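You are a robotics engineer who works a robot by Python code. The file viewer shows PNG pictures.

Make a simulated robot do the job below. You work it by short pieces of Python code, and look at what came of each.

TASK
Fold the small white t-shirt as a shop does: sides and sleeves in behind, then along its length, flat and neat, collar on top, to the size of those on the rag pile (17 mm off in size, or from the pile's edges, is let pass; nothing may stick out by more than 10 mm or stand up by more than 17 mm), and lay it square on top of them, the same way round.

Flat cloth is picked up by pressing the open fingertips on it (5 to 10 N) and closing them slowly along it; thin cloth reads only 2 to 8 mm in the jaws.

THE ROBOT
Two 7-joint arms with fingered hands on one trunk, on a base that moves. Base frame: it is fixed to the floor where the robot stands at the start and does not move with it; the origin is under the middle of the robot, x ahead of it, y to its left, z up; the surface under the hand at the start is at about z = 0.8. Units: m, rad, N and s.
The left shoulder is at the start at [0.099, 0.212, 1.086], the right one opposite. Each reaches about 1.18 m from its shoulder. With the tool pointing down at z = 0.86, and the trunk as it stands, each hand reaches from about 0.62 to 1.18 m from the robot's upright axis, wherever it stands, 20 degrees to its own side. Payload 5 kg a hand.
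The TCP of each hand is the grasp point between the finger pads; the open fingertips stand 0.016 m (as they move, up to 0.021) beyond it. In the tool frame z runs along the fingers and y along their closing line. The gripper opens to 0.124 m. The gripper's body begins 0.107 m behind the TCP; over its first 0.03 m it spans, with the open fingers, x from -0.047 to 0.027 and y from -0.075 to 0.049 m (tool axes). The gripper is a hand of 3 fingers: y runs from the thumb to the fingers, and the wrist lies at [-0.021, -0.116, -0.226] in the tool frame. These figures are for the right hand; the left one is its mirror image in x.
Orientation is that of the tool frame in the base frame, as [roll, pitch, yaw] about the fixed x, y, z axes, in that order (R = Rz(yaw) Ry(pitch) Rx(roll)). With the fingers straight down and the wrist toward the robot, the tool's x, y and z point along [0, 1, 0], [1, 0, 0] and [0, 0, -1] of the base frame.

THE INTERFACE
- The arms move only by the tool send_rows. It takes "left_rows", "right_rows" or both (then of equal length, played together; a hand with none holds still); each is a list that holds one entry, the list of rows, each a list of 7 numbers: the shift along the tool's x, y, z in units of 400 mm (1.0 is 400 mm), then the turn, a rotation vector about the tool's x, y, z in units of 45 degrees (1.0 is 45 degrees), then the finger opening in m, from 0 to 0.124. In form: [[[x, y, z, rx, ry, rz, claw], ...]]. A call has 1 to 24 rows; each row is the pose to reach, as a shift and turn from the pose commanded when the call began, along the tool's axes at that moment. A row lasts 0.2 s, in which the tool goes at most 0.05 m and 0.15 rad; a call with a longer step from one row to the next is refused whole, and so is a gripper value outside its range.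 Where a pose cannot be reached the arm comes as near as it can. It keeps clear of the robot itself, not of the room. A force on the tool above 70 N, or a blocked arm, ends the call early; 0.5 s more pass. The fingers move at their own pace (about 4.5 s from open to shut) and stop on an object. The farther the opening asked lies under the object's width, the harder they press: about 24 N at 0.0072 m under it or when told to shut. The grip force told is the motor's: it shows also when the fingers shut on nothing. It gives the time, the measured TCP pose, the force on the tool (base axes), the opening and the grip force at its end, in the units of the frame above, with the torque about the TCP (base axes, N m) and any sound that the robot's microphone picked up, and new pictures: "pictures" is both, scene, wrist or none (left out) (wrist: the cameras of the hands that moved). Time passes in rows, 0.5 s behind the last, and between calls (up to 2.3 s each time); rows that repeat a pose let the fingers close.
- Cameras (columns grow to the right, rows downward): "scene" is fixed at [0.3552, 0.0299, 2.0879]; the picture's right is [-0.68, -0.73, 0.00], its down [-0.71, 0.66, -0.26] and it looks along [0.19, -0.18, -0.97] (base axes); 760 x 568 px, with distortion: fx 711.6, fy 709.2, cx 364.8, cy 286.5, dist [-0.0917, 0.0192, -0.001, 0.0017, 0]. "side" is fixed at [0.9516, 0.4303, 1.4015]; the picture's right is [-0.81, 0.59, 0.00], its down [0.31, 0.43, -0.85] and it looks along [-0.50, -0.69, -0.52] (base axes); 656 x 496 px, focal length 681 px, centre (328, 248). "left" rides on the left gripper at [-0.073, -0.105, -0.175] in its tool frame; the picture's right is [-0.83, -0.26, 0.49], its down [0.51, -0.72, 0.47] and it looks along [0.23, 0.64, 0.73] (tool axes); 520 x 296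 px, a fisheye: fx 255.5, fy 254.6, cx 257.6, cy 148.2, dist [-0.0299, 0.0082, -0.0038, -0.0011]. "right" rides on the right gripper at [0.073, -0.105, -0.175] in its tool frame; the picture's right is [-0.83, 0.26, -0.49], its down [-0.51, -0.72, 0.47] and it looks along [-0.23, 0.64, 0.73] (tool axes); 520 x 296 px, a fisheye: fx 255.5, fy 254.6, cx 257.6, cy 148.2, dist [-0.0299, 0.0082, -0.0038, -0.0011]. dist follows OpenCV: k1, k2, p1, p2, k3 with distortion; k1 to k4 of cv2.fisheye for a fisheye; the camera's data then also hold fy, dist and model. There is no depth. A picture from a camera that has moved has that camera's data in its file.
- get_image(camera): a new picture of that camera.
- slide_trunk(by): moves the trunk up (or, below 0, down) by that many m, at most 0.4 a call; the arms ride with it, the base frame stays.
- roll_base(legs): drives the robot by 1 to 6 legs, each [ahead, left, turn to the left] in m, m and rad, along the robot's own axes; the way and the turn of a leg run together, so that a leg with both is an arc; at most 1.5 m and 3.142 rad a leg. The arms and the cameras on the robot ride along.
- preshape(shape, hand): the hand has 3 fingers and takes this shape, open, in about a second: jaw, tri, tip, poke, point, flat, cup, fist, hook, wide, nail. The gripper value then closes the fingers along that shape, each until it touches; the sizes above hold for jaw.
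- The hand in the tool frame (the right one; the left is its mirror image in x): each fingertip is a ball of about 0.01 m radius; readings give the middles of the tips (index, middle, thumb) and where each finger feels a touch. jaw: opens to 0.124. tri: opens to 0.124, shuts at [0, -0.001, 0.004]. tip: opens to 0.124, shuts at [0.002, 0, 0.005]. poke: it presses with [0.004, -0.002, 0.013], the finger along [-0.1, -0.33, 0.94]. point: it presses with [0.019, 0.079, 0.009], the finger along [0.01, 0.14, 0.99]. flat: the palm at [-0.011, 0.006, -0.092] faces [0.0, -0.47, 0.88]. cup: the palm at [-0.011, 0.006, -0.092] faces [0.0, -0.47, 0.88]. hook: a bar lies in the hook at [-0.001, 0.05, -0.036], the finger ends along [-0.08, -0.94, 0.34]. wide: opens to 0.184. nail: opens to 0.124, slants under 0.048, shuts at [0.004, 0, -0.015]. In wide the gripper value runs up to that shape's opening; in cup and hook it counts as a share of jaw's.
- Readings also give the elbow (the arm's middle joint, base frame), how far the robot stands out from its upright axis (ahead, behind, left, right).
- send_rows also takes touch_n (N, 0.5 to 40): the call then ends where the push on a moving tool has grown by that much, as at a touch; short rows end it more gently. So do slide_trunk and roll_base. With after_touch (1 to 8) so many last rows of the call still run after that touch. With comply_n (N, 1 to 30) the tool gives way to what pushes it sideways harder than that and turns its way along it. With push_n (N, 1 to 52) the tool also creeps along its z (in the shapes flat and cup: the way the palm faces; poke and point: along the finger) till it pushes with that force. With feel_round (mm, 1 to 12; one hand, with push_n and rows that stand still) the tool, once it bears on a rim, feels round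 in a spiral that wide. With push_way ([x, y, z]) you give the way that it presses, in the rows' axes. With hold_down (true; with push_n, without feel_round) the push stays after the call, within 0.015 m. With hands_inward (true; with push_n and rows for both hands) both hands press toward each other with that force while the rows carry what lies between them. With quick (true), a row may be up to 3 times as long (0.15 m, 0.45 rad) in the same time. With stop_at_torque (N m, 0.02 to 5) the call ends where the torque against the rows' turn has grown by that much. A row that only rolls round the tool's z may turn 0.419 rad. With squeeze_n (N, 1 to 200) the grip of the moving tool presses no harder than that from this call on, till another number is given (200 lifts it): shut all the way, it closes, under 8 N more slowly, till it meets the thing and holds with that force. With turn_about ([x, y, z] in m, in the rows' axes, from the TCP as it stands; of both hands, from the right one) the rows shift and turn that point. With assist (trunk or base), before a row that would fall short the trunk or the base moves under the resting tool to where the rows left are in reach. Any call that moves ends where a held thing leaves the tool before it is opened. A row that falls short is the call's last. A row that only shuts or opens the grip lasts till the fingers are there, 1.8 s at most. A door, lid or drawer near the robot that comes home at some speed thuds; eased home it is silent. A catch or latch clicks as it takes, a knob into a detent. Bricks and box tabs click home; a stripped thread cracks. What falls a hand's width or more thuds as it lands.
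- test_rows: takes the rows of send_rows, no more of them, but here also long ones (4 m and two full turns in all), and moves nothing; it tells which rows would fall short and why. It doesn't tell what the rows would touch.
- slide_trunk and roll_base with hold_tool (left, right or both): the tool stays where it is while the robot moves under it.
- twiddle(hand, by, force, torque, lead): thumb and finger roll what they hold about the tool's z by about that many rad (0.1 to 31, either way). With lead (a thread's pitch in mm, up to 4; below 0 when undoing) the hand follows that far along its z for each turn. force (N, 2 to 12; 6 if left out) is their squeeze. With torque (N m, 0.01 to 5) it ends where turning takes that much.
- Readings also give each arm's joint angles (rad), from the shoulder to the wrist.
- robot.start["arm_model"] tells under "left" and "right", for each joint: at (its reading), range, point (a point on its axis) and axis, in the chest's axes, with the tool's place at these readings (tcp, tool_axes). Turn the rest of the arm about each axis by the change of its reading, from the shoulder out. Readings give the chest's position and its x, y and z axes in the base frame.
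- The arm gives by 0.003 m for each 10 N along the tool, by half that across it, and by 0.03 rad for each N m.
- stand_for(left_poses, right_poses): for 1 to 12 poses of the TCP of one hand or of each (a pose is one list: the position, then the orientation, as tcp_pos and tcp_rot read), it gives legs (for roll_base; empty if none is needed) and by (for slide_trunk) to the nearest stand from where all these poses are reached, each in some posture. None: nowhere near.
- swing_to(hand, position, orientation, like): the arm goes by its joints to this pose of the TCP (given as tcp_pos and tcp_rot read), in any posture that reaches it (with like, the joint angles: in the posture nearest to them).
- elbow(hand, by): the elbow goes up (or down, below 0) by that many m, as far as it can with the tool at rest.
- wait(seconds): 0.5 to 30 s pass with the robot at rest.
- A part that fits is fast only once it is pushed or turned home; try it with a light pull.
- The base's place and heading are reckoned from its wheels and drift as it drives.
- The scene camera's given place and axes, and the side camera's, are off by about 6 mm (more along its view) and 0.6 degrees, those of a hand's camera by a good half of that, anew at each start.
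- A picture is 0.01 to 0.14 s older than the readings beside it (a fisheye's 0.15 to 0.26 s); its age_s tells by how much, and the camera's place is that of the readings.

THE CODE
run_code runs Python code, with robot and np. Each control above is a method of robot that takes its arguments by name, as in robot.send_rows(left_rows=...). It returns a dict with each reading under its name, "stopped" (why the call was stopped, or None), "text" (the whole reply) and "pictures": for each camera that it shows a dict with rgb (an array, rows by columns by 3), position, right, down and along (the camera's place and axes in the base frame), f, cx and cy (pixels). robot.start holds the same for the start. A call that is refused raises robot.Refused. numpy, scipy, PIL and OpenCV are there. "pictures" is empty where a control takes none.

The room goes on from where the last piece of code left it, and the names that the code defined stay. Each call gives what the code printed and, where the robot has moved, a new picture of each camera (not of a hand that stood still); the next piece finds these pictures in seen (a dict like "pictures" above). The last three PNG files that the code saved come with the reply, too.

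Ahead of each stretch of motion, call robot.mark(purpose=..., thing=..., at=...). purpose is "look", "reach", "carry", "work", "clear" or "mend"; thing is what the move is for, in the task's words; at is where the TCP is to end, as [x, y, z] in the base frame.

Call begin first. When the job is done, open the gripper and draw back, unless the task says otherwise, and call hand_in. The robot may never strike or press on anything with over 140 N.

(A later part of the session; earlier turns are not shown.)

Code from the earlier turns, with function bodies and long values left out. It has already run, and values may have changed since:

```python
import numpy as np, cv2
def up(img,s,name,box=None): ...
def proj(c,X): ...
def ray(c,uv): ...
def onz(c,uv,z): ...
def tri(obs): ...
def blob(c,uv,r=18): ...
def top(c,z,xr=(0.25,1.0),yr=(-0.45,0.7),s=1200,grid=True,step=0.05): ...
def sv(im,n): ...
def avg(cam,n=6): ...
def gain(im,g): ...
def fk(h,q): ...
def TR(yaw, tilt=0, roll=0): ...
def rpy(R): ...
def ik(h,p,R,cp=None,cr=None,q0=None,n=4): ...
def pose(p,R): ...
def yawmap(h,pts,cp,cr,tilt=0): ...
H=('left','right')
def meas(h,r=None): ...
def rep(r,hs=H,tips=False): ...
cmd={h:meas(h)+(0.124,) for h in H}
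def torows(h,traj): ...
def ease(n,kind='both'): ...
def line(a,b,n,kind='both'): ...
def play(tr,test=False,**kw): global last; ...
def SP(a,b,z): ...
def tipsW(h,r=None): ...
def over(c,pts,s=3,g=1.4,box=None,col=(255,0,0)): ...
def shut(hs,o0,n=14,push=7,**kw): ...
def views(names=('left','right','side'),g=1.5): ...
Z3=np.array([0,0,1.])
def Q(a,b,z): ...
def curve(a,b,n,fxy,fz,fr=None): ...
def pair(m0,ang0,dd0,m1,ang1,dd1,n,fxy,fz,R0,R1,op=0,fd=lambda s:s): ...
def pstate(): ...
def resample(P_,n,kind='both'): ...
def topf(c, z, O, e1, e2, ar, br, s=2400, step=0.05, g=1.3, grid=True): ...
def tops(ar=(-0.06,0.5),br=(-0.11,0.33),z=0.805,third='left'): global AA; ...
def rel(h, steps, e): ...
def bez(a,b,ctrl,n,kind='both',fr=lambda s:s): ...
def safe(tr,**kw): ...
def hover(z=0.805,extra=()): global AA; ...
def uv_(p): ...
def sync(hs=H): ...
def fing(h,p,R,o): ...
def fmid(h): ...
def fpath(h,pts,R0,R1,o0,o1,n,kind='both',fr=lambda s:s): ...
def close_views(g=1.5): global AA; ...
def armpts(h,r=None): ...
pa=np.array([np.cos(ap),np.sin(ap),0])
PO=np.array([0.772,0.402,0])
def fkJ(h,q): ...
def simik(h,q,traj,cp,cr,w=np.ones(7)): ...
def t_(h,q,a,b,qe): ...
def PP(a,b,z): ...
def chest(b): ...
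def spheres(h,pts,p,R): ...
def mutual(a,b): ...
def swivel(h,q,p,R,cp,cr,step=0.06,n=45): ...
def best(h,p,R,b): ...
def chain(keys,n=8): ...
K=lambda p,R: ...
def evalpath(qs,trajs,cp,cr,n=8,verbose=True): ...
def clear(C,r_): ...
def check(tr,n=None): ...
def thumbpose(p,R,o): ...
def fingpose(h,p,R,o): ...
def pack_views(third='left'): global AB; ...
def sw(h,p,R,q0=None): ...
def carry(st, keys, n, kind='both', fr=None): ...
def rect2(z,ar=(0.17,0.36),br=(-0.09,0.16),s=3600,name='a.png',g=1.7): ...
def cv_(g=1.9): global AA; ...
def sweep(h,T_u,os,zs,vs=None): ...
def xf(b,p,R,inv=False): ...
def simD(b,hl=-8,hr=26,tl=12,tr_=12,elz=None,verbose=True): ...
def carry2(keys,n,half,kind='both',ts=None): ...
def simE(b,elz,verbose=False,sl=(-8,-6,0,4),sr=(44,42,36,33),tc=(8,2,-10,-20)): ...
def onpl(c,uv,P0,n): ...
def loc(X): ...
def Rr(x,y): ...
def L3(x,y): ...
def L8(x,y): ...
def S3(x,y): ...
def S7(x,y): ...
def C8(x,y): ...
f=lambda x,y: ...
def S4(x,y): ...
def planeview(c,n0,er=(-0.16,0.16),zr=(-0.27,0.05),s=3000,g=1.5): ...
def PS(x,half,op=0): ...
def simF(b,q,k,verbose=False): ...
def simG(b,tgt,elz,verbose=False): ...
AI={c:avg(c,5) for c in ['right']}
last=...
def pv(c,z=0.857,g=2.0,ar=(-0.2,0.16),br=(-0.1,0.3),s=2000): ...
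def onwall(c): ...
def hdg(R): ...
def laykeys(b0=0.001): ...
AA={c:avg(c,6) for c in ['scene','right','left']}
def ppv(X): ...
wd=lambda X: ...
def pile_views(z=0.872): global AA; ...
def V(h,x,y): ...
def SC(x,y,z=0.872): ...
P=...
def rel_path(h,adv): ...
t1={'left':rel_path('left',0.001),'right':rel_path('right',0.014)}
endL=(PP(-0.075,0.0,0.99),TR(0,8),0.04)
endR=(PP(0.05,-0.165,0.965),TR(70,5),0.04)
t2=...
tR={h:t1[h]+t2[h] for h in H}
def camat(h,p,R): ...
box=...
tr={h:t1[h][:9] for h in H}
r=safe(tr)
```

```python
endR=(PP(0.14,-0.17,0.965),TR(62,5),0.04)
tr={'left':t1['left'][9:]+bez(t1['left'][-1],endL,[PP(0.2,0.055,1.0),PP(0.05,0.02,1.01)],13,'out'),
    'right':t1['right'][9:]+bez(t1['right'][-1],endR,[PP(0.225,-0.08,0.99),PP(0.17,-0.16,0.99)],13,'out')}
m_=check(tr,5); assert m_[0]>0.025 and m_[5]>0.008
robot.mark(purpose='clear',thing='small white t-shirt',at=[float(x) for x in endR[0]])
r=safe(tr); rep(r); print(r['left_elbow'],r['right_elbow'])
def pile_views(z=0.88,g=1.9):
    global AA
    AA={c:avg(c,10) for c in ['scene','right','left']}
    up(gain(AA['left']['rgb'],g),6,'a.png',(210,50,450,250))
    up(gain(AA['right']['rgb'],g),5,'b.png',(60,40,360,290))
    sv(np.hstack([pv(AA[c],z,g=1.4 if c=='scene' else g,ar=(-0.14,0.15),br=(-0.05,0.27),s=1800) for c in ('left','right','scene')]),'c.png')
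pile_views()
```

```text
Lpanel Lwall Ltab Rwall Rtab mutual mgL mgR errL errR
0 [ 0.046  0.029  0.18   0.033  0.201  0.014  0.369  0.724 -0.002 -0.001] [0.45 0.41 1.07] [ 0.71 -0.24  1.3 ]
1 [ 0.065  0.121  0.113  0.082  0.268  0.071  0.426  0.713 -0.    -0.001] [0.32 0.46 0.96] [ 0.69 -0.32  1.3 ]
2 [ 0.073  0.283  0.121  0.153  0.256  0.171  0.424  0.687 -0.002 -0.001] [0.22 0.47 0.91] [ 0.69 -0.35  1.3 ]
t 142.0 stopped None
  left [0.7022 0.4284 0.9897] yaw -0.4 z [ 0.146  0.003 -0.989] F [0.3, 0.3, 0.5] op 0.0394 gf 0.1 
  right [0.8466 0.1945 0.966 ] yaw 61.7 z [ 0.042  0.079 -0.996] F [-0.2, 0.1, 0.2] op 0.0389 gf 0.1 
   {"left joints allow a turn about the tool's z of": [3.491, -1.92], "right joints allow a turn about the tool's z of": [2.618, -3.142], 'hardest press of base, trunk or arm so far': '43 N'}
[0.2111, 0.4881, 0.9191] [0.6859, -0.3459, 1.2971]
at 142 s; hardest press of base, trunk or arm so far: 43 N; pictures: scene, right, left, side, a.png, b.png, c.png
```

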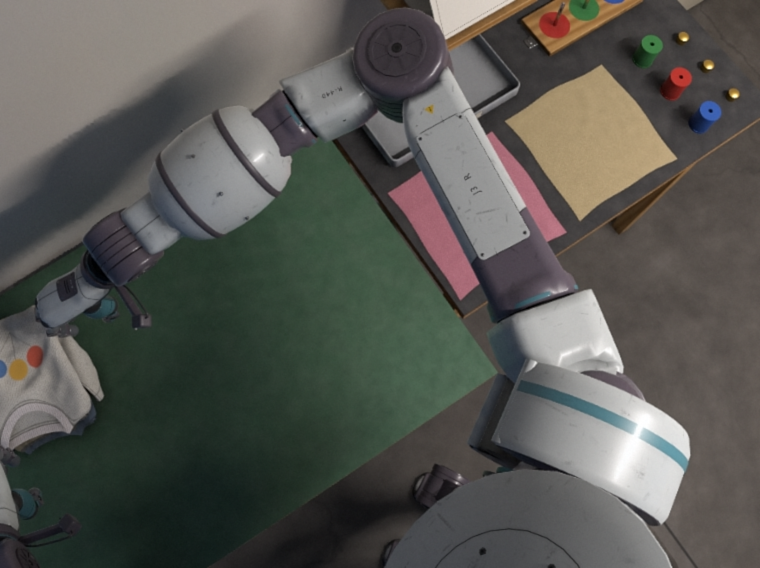

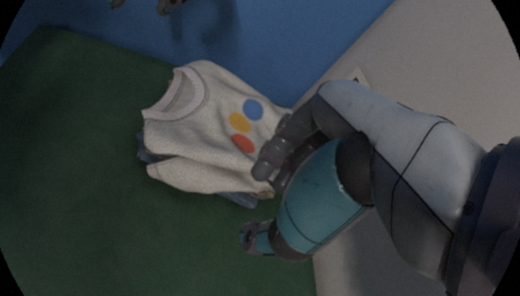

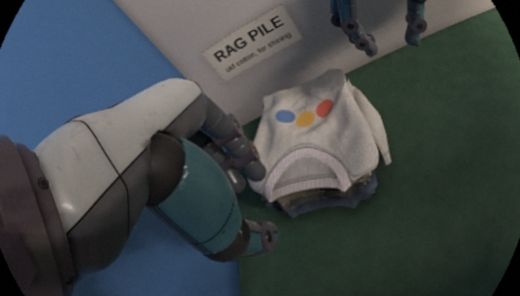

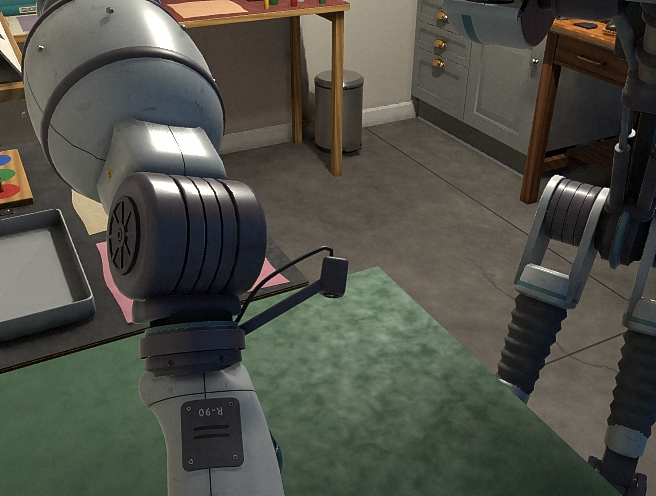

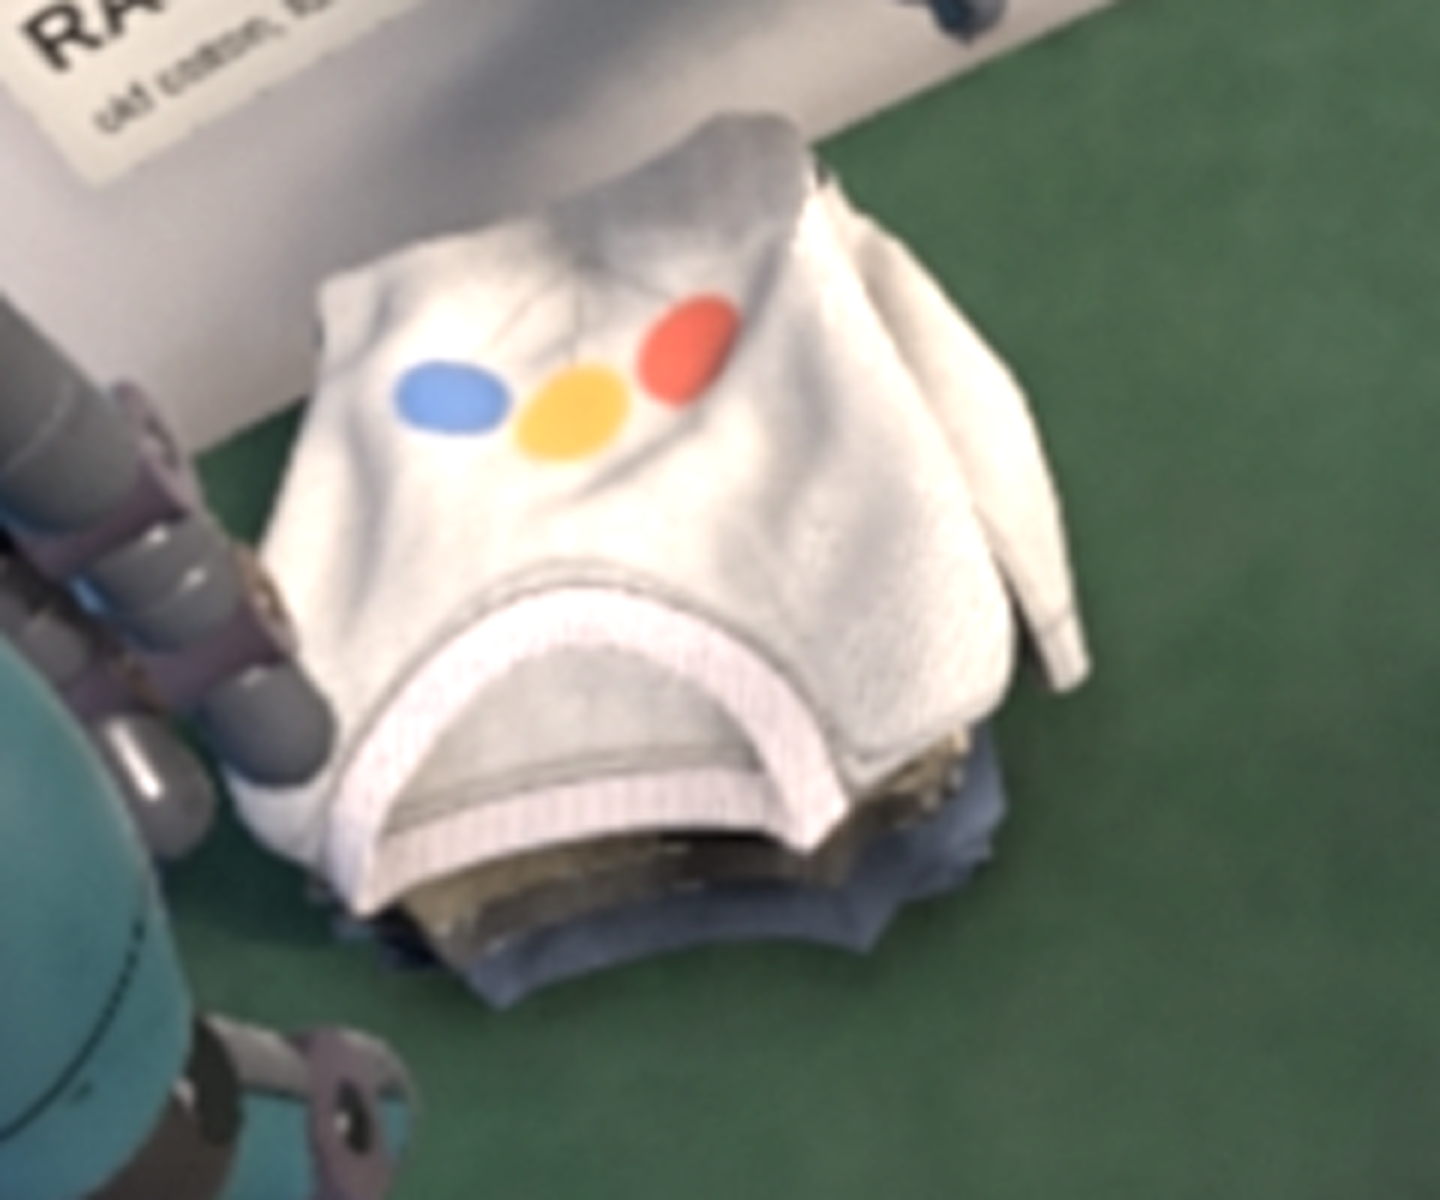

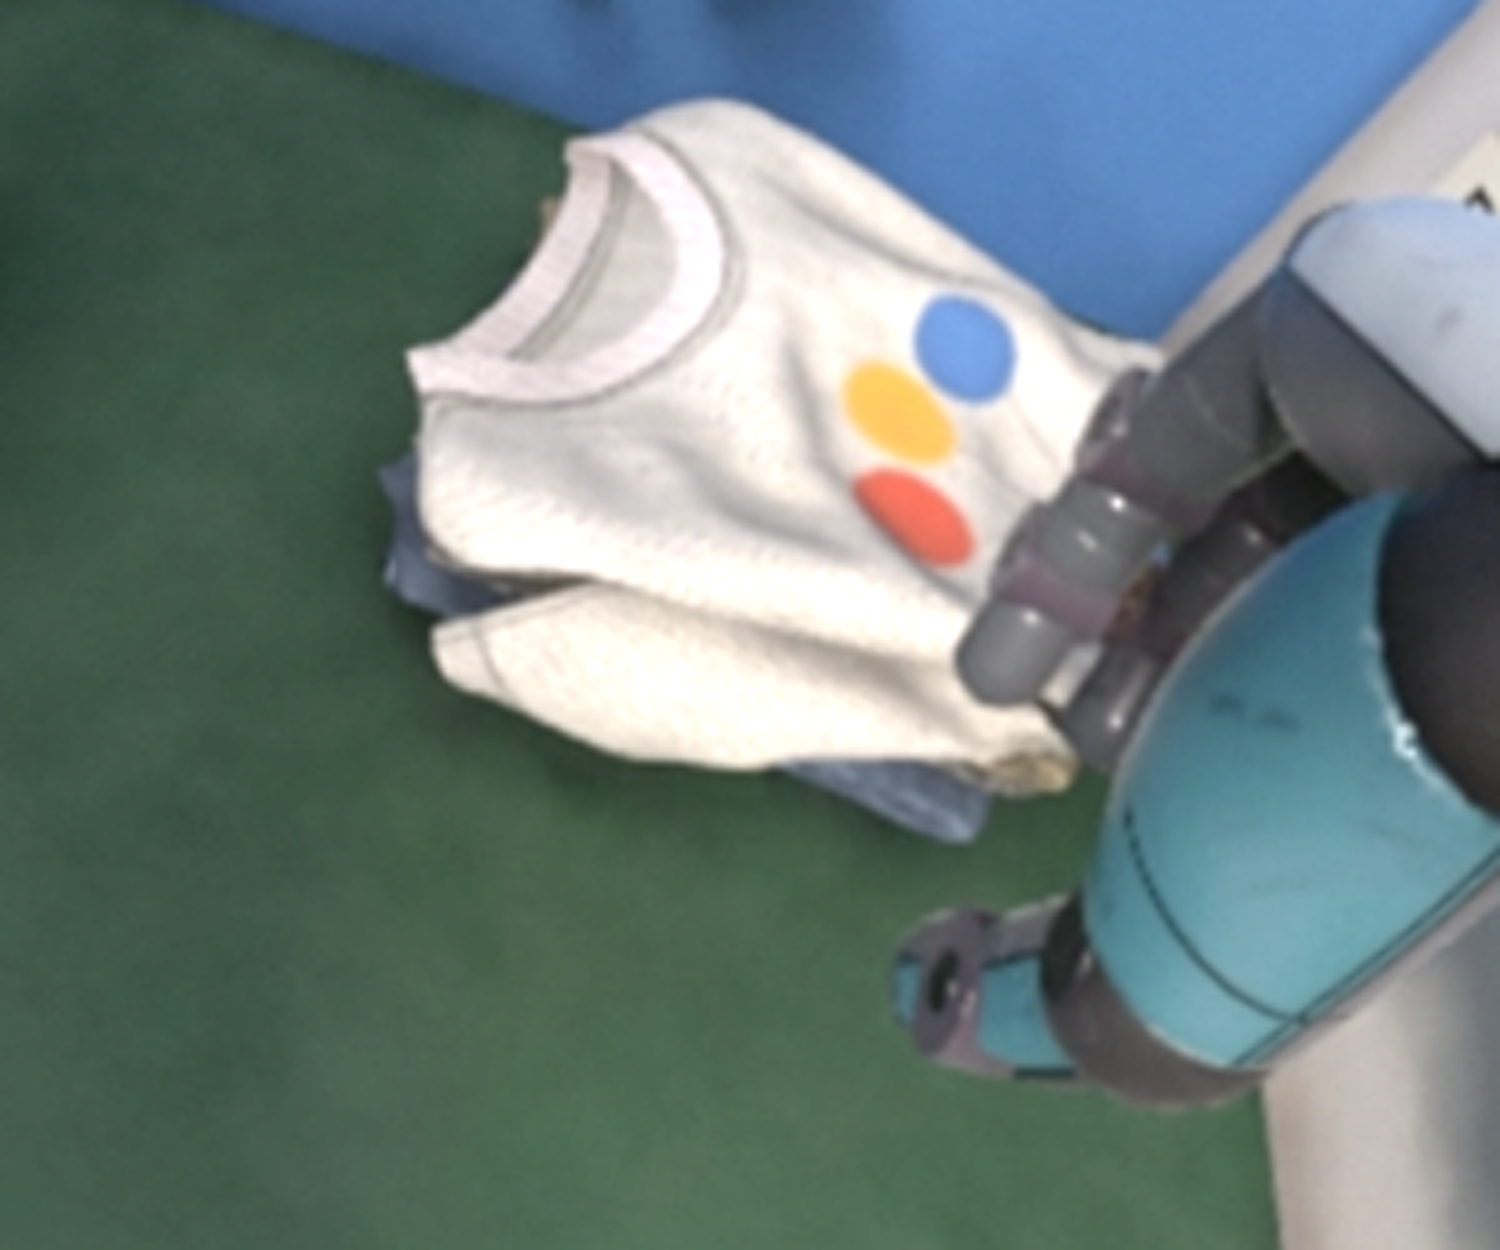

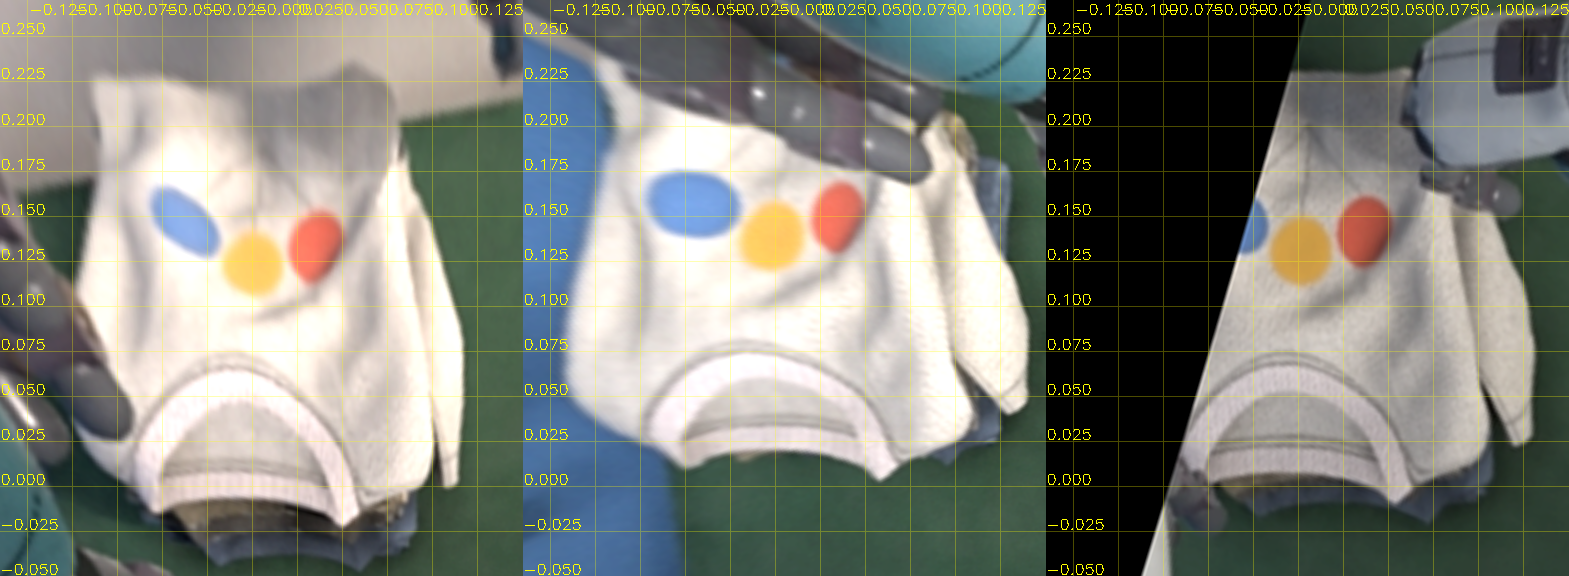

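```python
from scipy.optimize import least_squares
def LA(x,y): return (210+x/6-0.42,50+y/6-0.42)
def RB(x,y): return (60+x/5-0.4,40+y/5-0.4)
def SC(x,y,z=0.88): return tuple(proj(AA['scene'],PP(0.29-y/3000,0.12-x/3000,z))[0])
F={'yellow':(LA(572,412),RB(900,413),SC(365,478)),'red':(LA(688,350),RB(915,516),SC(472,446)),'blue':(LA(452,398),RB(966,350),None),
   'tipR':(LA(808,853),RB(405,352),SC(521,897)),'tipL':(LA(362,917),RB(565,152),None),'neckR':(LA(757,772),RB(508,357),SC(490,822)),
   'hemc':(LA(1062,694),RB(433,628),SC(722,803)),'stitch':(LA(1037,630),RB(476,624),SC(706,765)),
   'pileTipR':(LA(868,950),RB(377,470),SC(577,932)),'pileSh':(LA(992,857),RB(387,578),SC(672,885)),'flapX':(LA(1000,565),RB(590,583),SC(668,700))}
names=list(F); cams=['left','right','scene']
def shifted(c,t): d=dict(c); d['position']=c['position']+t; return d
def resid(x):
    C=[shifted(AA['left'],x[0:3]),shifted(AA['right'],x[3:6]),AA['scene']]; out=list(x[:6]/0.005)
    for i,k in enumerate(names):
        for c,uv in zip(C,F[k]):
            if uv is not None: out+=list((proj(c,x[6+3*i:9+3*i])[0]-uv)/0.6)
    return out
x0=np.r_[np.zeros(6),np.concatenate([tri([(AA[c],uv) for c,uv in zip(cams,F[k]) if uv is not None])[0] for k in names])]
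s=least_squares(resid,x0,loss='soft_l1'); OFF={'left':s.x[:3],'right':s.x[3:6]}
print({h:(ppv(PO+OFF[h])).round(4) for h in H},np.sqrt(np.mean(np.square(s.fun))))
for i,k in enumerate(names): print(k,ppv(s.x[6+3*i:9+3*i]))
CL,CR=shifted(AA['left'],OFF['left']),shifted(AA['right'],OFF['right'])
for z in (0.87,0.88,0.89,0.9):
    print(z,'left edge R-cam',[tuple(ppv(onz(CR,RB(*uv),z))[:2].round(3).tolist()) for uv in [(720,98),(850,160),(1040,295),(1160,350)]],'L-cam',[tuple(ppv(onz(CL,LA(*uv),z))[:2].round(3).tolist()) for uv in [(228,790),(260,550),(322,380),(322,285)]])
    print('   right edge L-cam',[tuple(ppv(onz(CL,LA(*uv),z))[:2].round(3).tolist()) for uv in [(1013,640),(1085,660),(1020,390),(795,125)]],'scene',[tuple(ppv(onz(AA['scene'],SC(*uv),z))[:2].round(3).tolist()) for uv in [(680,780),(750,780),(740,540),(450,183)]])
for c in cams: print(c,ppv(AA[c]['position']))
```

```text
{'left': array([ 0.0083, -0.0015, -0.0001]), 'right': array([-0.0074, -0.0019, -0.0016])} 1.424295408645222
yellow [ 0.1307 -0.0023  0.8808]
red [ 0.1422 -0.0366  0.8785]
blue [0.1459 0.0312 0.887 ]
tipR [-0.0065 -0.0484  0.8653]
tipL [0.0019 0.0619 0.8639]
neckR [ 0.0185 -0.0378  0.8664]
hemc [ 0.0314 -0.1086  0.841 ]
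stitch [ 0.0424 -0.1071  0.8513]
pileTipR [-0.0061 -0.0484  0.8104]
pileSh [ 0.0111 -0.0819  0.8101]
flapX [ 0.0606 -0.0966  0.8634]
0.87 left edge R-cam [(0.04, 0.123), (0.094, 0.125), (0.179, 0.104), (0.235, 0.111)] L-cam [(0.045, 0.104), (0.13, 0.104), (0.197, 0.089), (0.249, 0.094)]
   right edge L-cam [(0.03, -0.101), (0.02, -0.115), (0.1, -0.118), (0.237, -0.08)] scene [(0.032, -0.104), (0.032, -0.127), (0.113, -0.124), (0.233, -0.026)]
0.88 left edge R-cam [(0.04, 0.107), (0.092, 0.109), (0.174, 0.089), (0.228, 0.096)] L-cam [(0.038, 0.096), (0.119, 0.096), (0.184, 0.082), (0.234, 0.086)]
   right edge L-cam [(0.023, -0.101), (0.013, -0.115), (0.09, -0.118), (0.223, -0.081)] scene [(0.03, -0.107), (0.03, -0.13), (0.11, -0.127), (0.229, -0.03)]
0.89 left edge R-cam [(0.04, 0.092), (0.09, 0.094), (0.169, 0.074), (0.22, 0.081)] L-cam [(0.03, 0.088), (0.109, 0.089), (0.171, 0.074), (0.219, 0.079)]
   right edge L-cam [(0.016, -0.102), (0.006, -0.115), (0.081, -0.118), (0.208, -0.082)] scene [(0.028, -0.11), (0.028, -0.133), (0.107, -0.13), (0.225, -0.034)]
0.9 left edge R-cam [(0.04, 0.076), (0.088, 0.078), (0.163, 0.06), (0.213, 0.066)] L-cam [(0.023, 0.08), (0.098, 0.081), (0.158, 0.067), (0.204, 0.072)]
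   right edge L-cam [(0.009, -0.102), (-0.0, -0.115), (0.071, -0.118), (0.194, -0.083)] scene [(0.025, -0.113), (0.025, -0.136), (0.104, -0.133), (0.221, -0.038)]
left [-0.1727 -0.1111  1.1472]
right [ 0.0496 -0.277   1.1301]
scene [-0.2678 -0.4904  2.0879]
at 142 s; hardest press of base, trunk or arm so far: 43 N; pictures: none, as the robot has not moved
```

```python
AS=dict(AA)
RS=TR(70.4,1.5)
hv=(PP(0.095,-0.003,0.912),RS,0.10)
tr={'right':bez(cmd['right'],hv,[PP(0.115,-0.06,0.975),PP(0.095,-0.003,0.95)],11)}
m_=check(tr,4); assert m_[5]>0.02
print(play({'right':tr['right']+[(PP(0.095,-0.003,0.88),RS,0.1),(PP(0.19,-0.003,0.88),RS,0.1)]},test=True))
robot.mark(purpose='mend',thing='small white t-shirt',at=[float(x) for x in PP(0.095,-0.003,0.886)])
r=safe(tr); rep(r,['right'],tips=True); F0={h:np.array(last[h+'_force']) for h in H}
r=play({'right':line(hv,(PP(0.095,-0.003,0.876),RS,0.10),9,'lin')},touch_n=2.5); rep(r,['right'],tips=True)
print([ppv(t) for t in tipsW('right')],np.array(r['right_force'])-F0['right'])
print([l for l in r['text'].split('\n') if 'touch' in l or 'feel' in l])
def pile_views(z=0.88,g=1.9,rb=(60,20,400,290),lb=(210,20,470,250)):
    global AA
    AA={c:avg(c,8) for c in ['scene','right','left']}
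    up(gain(AA['left']['rgb'],g),5,'a.png',lb)
    up(gain(AA['right']['rgb'],g),4,'b.png',rb)
    sv(pv(AA['scene'],z,g=1.4,ar=(-0.12,0.17),br=(-0.07,0.29),s=3000),'c.png')
pile_views()
```

```text
Lpanel Lwall Ltab Rwall Rtab mutual mgL mgR errL errR
0 [ 0.075  0.361  0.157  0.167  0.256  0.143  0.471  0.689 -0.    -0.001] [0.21 0.49 0.92] [ 0.71 -0.25  1.3 ]
1 [ 0.075  0.361  0.157  0.168  0.228  0.102  0.471  0.706 -0.    -0.001] [0.21 0.49 0.92] [ 0.71 -0.18  1.28]
2 [ 0.075  0.361  0.157  0.168  0.205  0.096  0.471  0.716 -0.    -0.   ] [0.21 0.49 0.92] [ 0.71 -0.16  1.26]
every row is in reach
right fingertips at the last pose, as now bent (base frame): [[0.953, 0.366, 0.877], [0.977, 0.357, 0.877], [0.941, 0.305, 0.876]]
t 144.6 stopped None
  right [0.8617 0.367  0.9121] yaw 69.9 z [ 0.011  0.03  -1.   ] F [0.0, 0.3, 0.2] op 0.094 gf 0.0 [[0.0095, 0.0563, 0.0043], [-0.0165, 0.0557, 0.0052], [0.0005, -0.0569, 0.0037]]
   {"right joints allow a turn about the tool's z of": [1.396, -1.571], 'hardest press of base, trunk or arm so far': '43 N'}
t 146.6 stopped stopped in row 8 (right hand): the force on the tool changed by as much as was asked; the commanded pose now lies on the row's line, as far along as the tool got
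  right [0.8625 0.3672 0.89  ] yaw 69.9 z [ 0.01   0.028 -1.   ] F [-0.4, 0.1, 2.0] op 0.0886 gf 1.2 [[0.009, 0.054, 0.0046], [-0.0161, 0.0541, 0.005], [0.0002, -0.0557, 0.0036]]
   {"right joints allow a turn about the tool's z of": [1.222, -1.396], 'hardest press of base, trunk or arm so far': '43 N', 'stopped in row 8 (right hand)': "the force on the tool changed by as much as was asked; the commanded pose now lies on the row's line, as far along as the tool got"}
[array([0.0884, 0.0518, 0.887 ]), array([0.1135, 0.0516, 0.8866]), array([ 0.0962, -0.058 ,  0.8848])] [-0.4 -0.2  1.8]
[]
at 147 s; hardest press of base, trunk or arm so far: 43 N; pictures: scene, right, side, a.png, b.png, c.png
```

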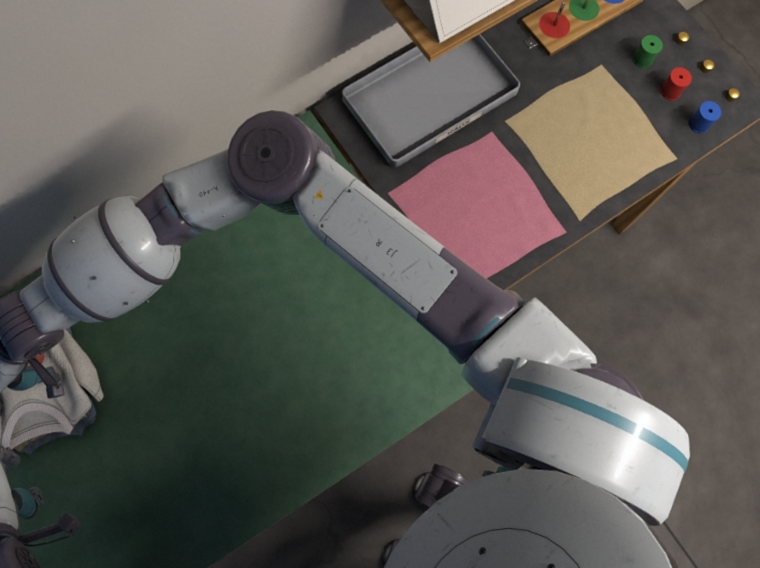

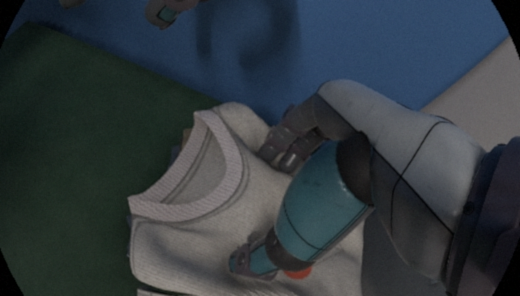

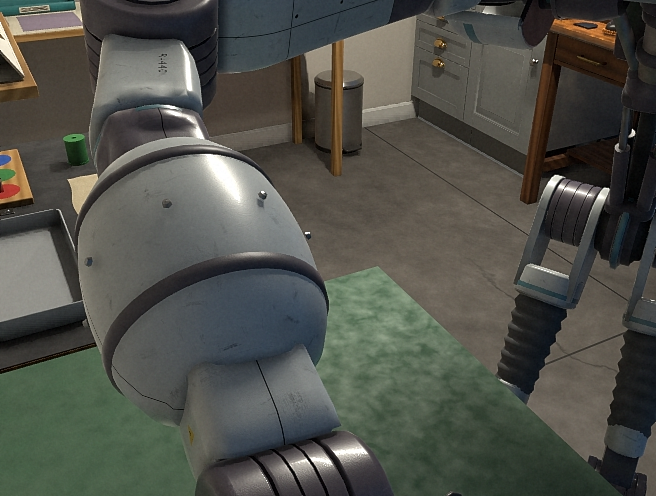

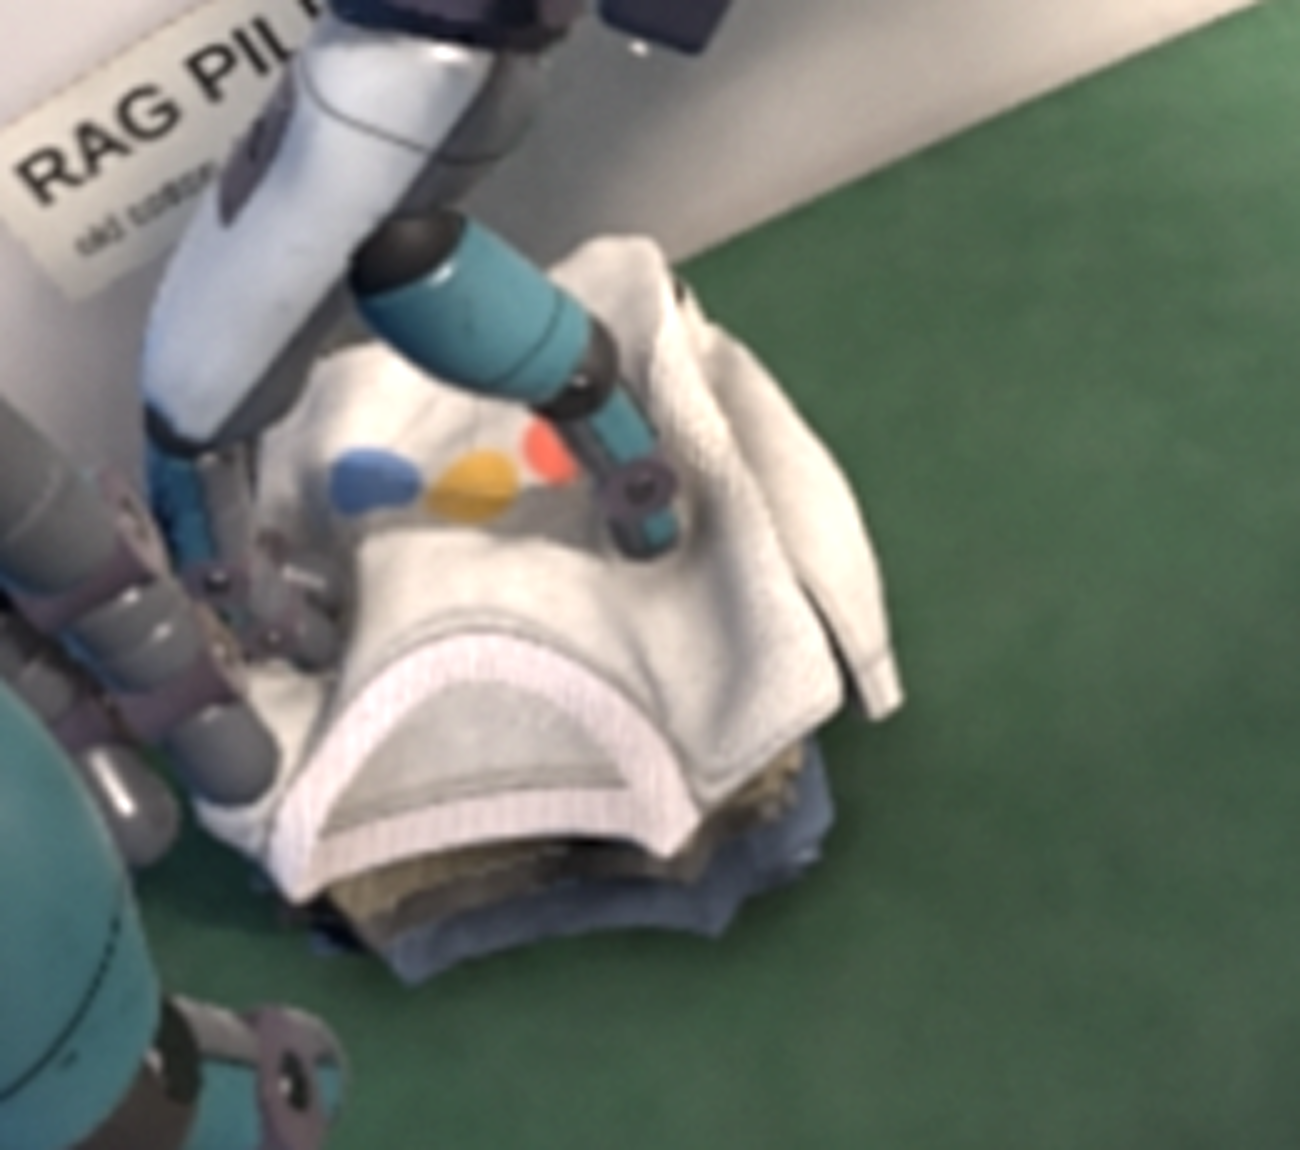

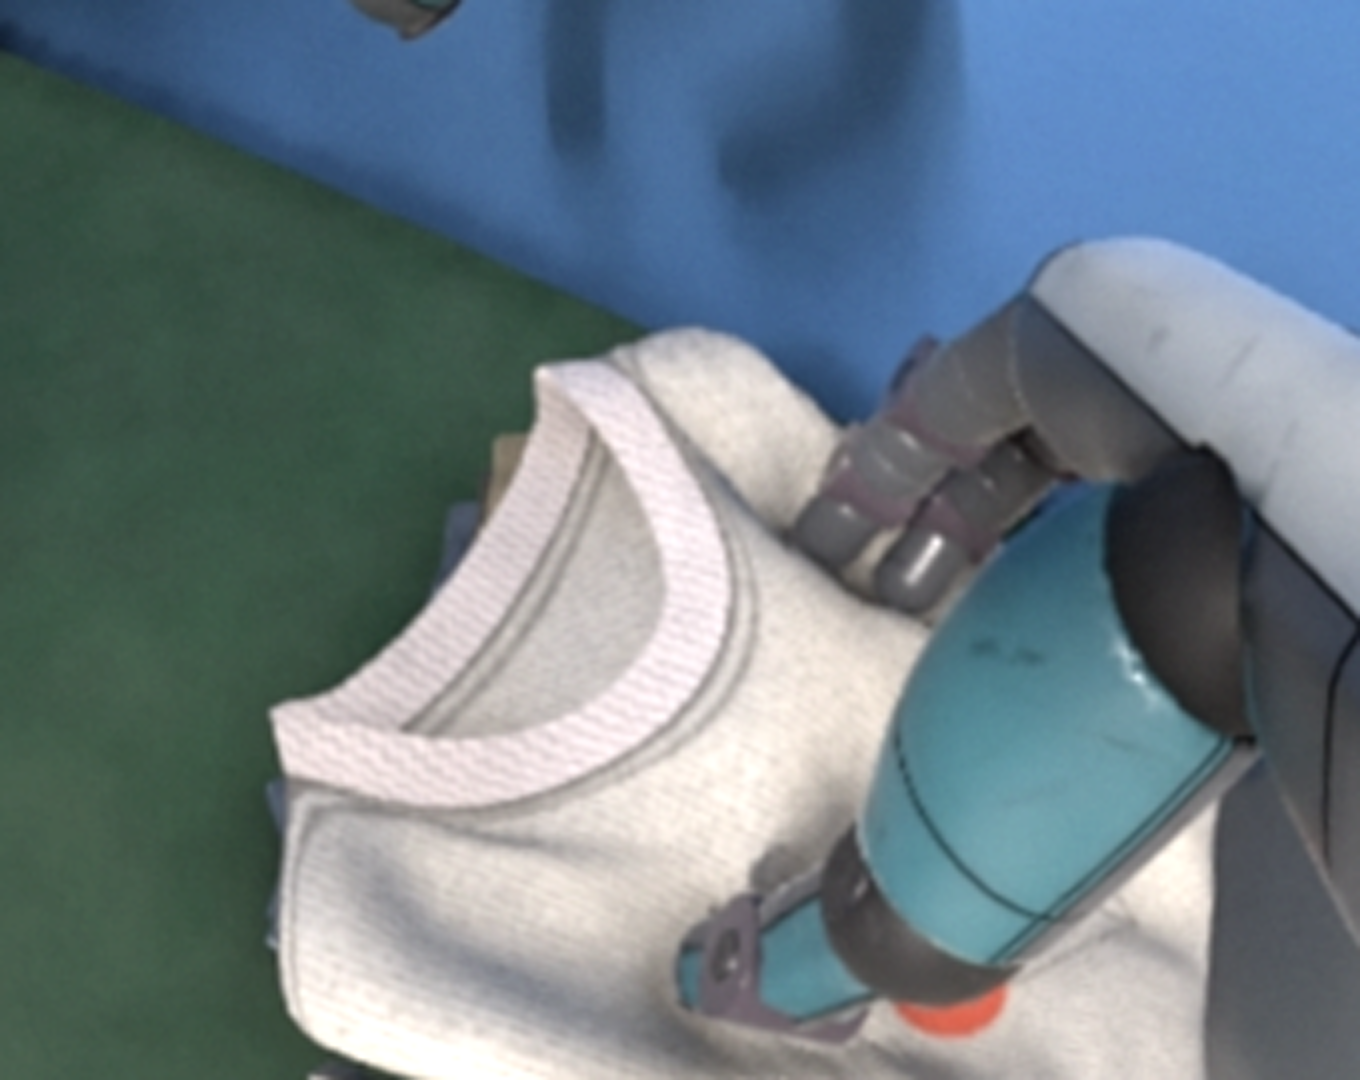

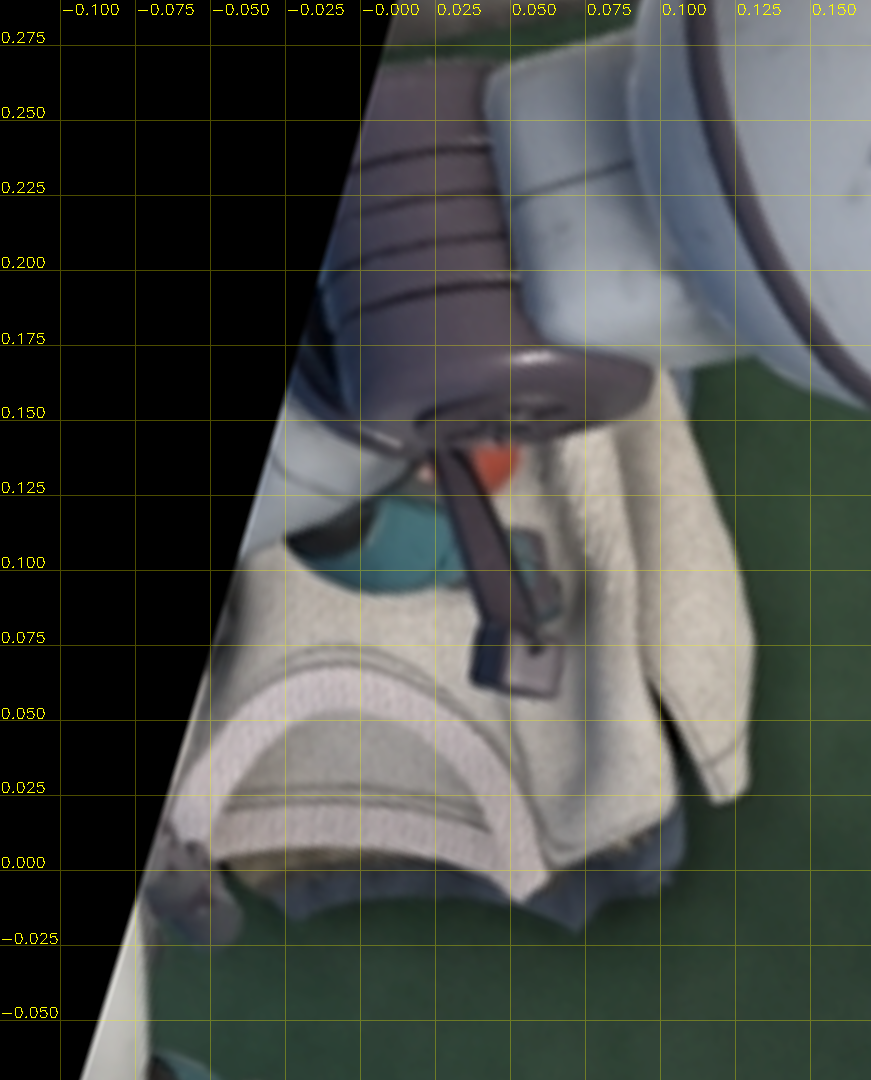

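```python
p0=cmd['right'][0]; print(ppv(p0))
RS2=TR(70.4,4.0)
a0_=ppv(p0)
tr={'right':[(PP(a0_[0]+da,a0_[1],z),R,0.10) for da,z,R in [(0.002,0.8875,RS2),(0.008,0.887,RS2),(0.016,0.887,RS2),(0.025,0.887,RS2),(0.034,0.887,RS2),(0.04,0.887,RS2)]]}
robot.mark(purpose='mend',thing='small white t-shirt',at=[float(x) for x in PP(0.185,-0.003,0.887)])
r=play(tr); rep(r,['right'],tips=True)
print([ppv(t) for t in tipsW('right')],np.array(r['right_force'])-F0['right'])
pile_views()
```

```text
[ 0.0969 -0.0024  0.89  ]
t 148.5 stopped None
  right [0.8976 0.353  0.8893] yaw 69.7 z [ 0.024  0.058 -0.998] F [-3.9, 1.4, 6.2] op 0.0861 gf 0.3 [[0.0087, 0.0518, 0.0053], [-0.0162, 0.0522, 0.0045], [0.003, -0.0552, 0.0038]]
   {"right joints allow a turn about the tool's z of": [0.0, -1.222], 'hardest press of base, trunk or arm so far': '43 N'}
[array([0.1267, 0.0481, 0.8872]), array([0.1516, 0.0481, 0.8881]), array([ 0.1311, -0.0588,  0.882 ])] [-3.9  1.1  6. ]
at 149 s; hardest press of base, trunk or arm so far: 43 N; pictures: scene, right, side, a.png, b.png, c.png
```

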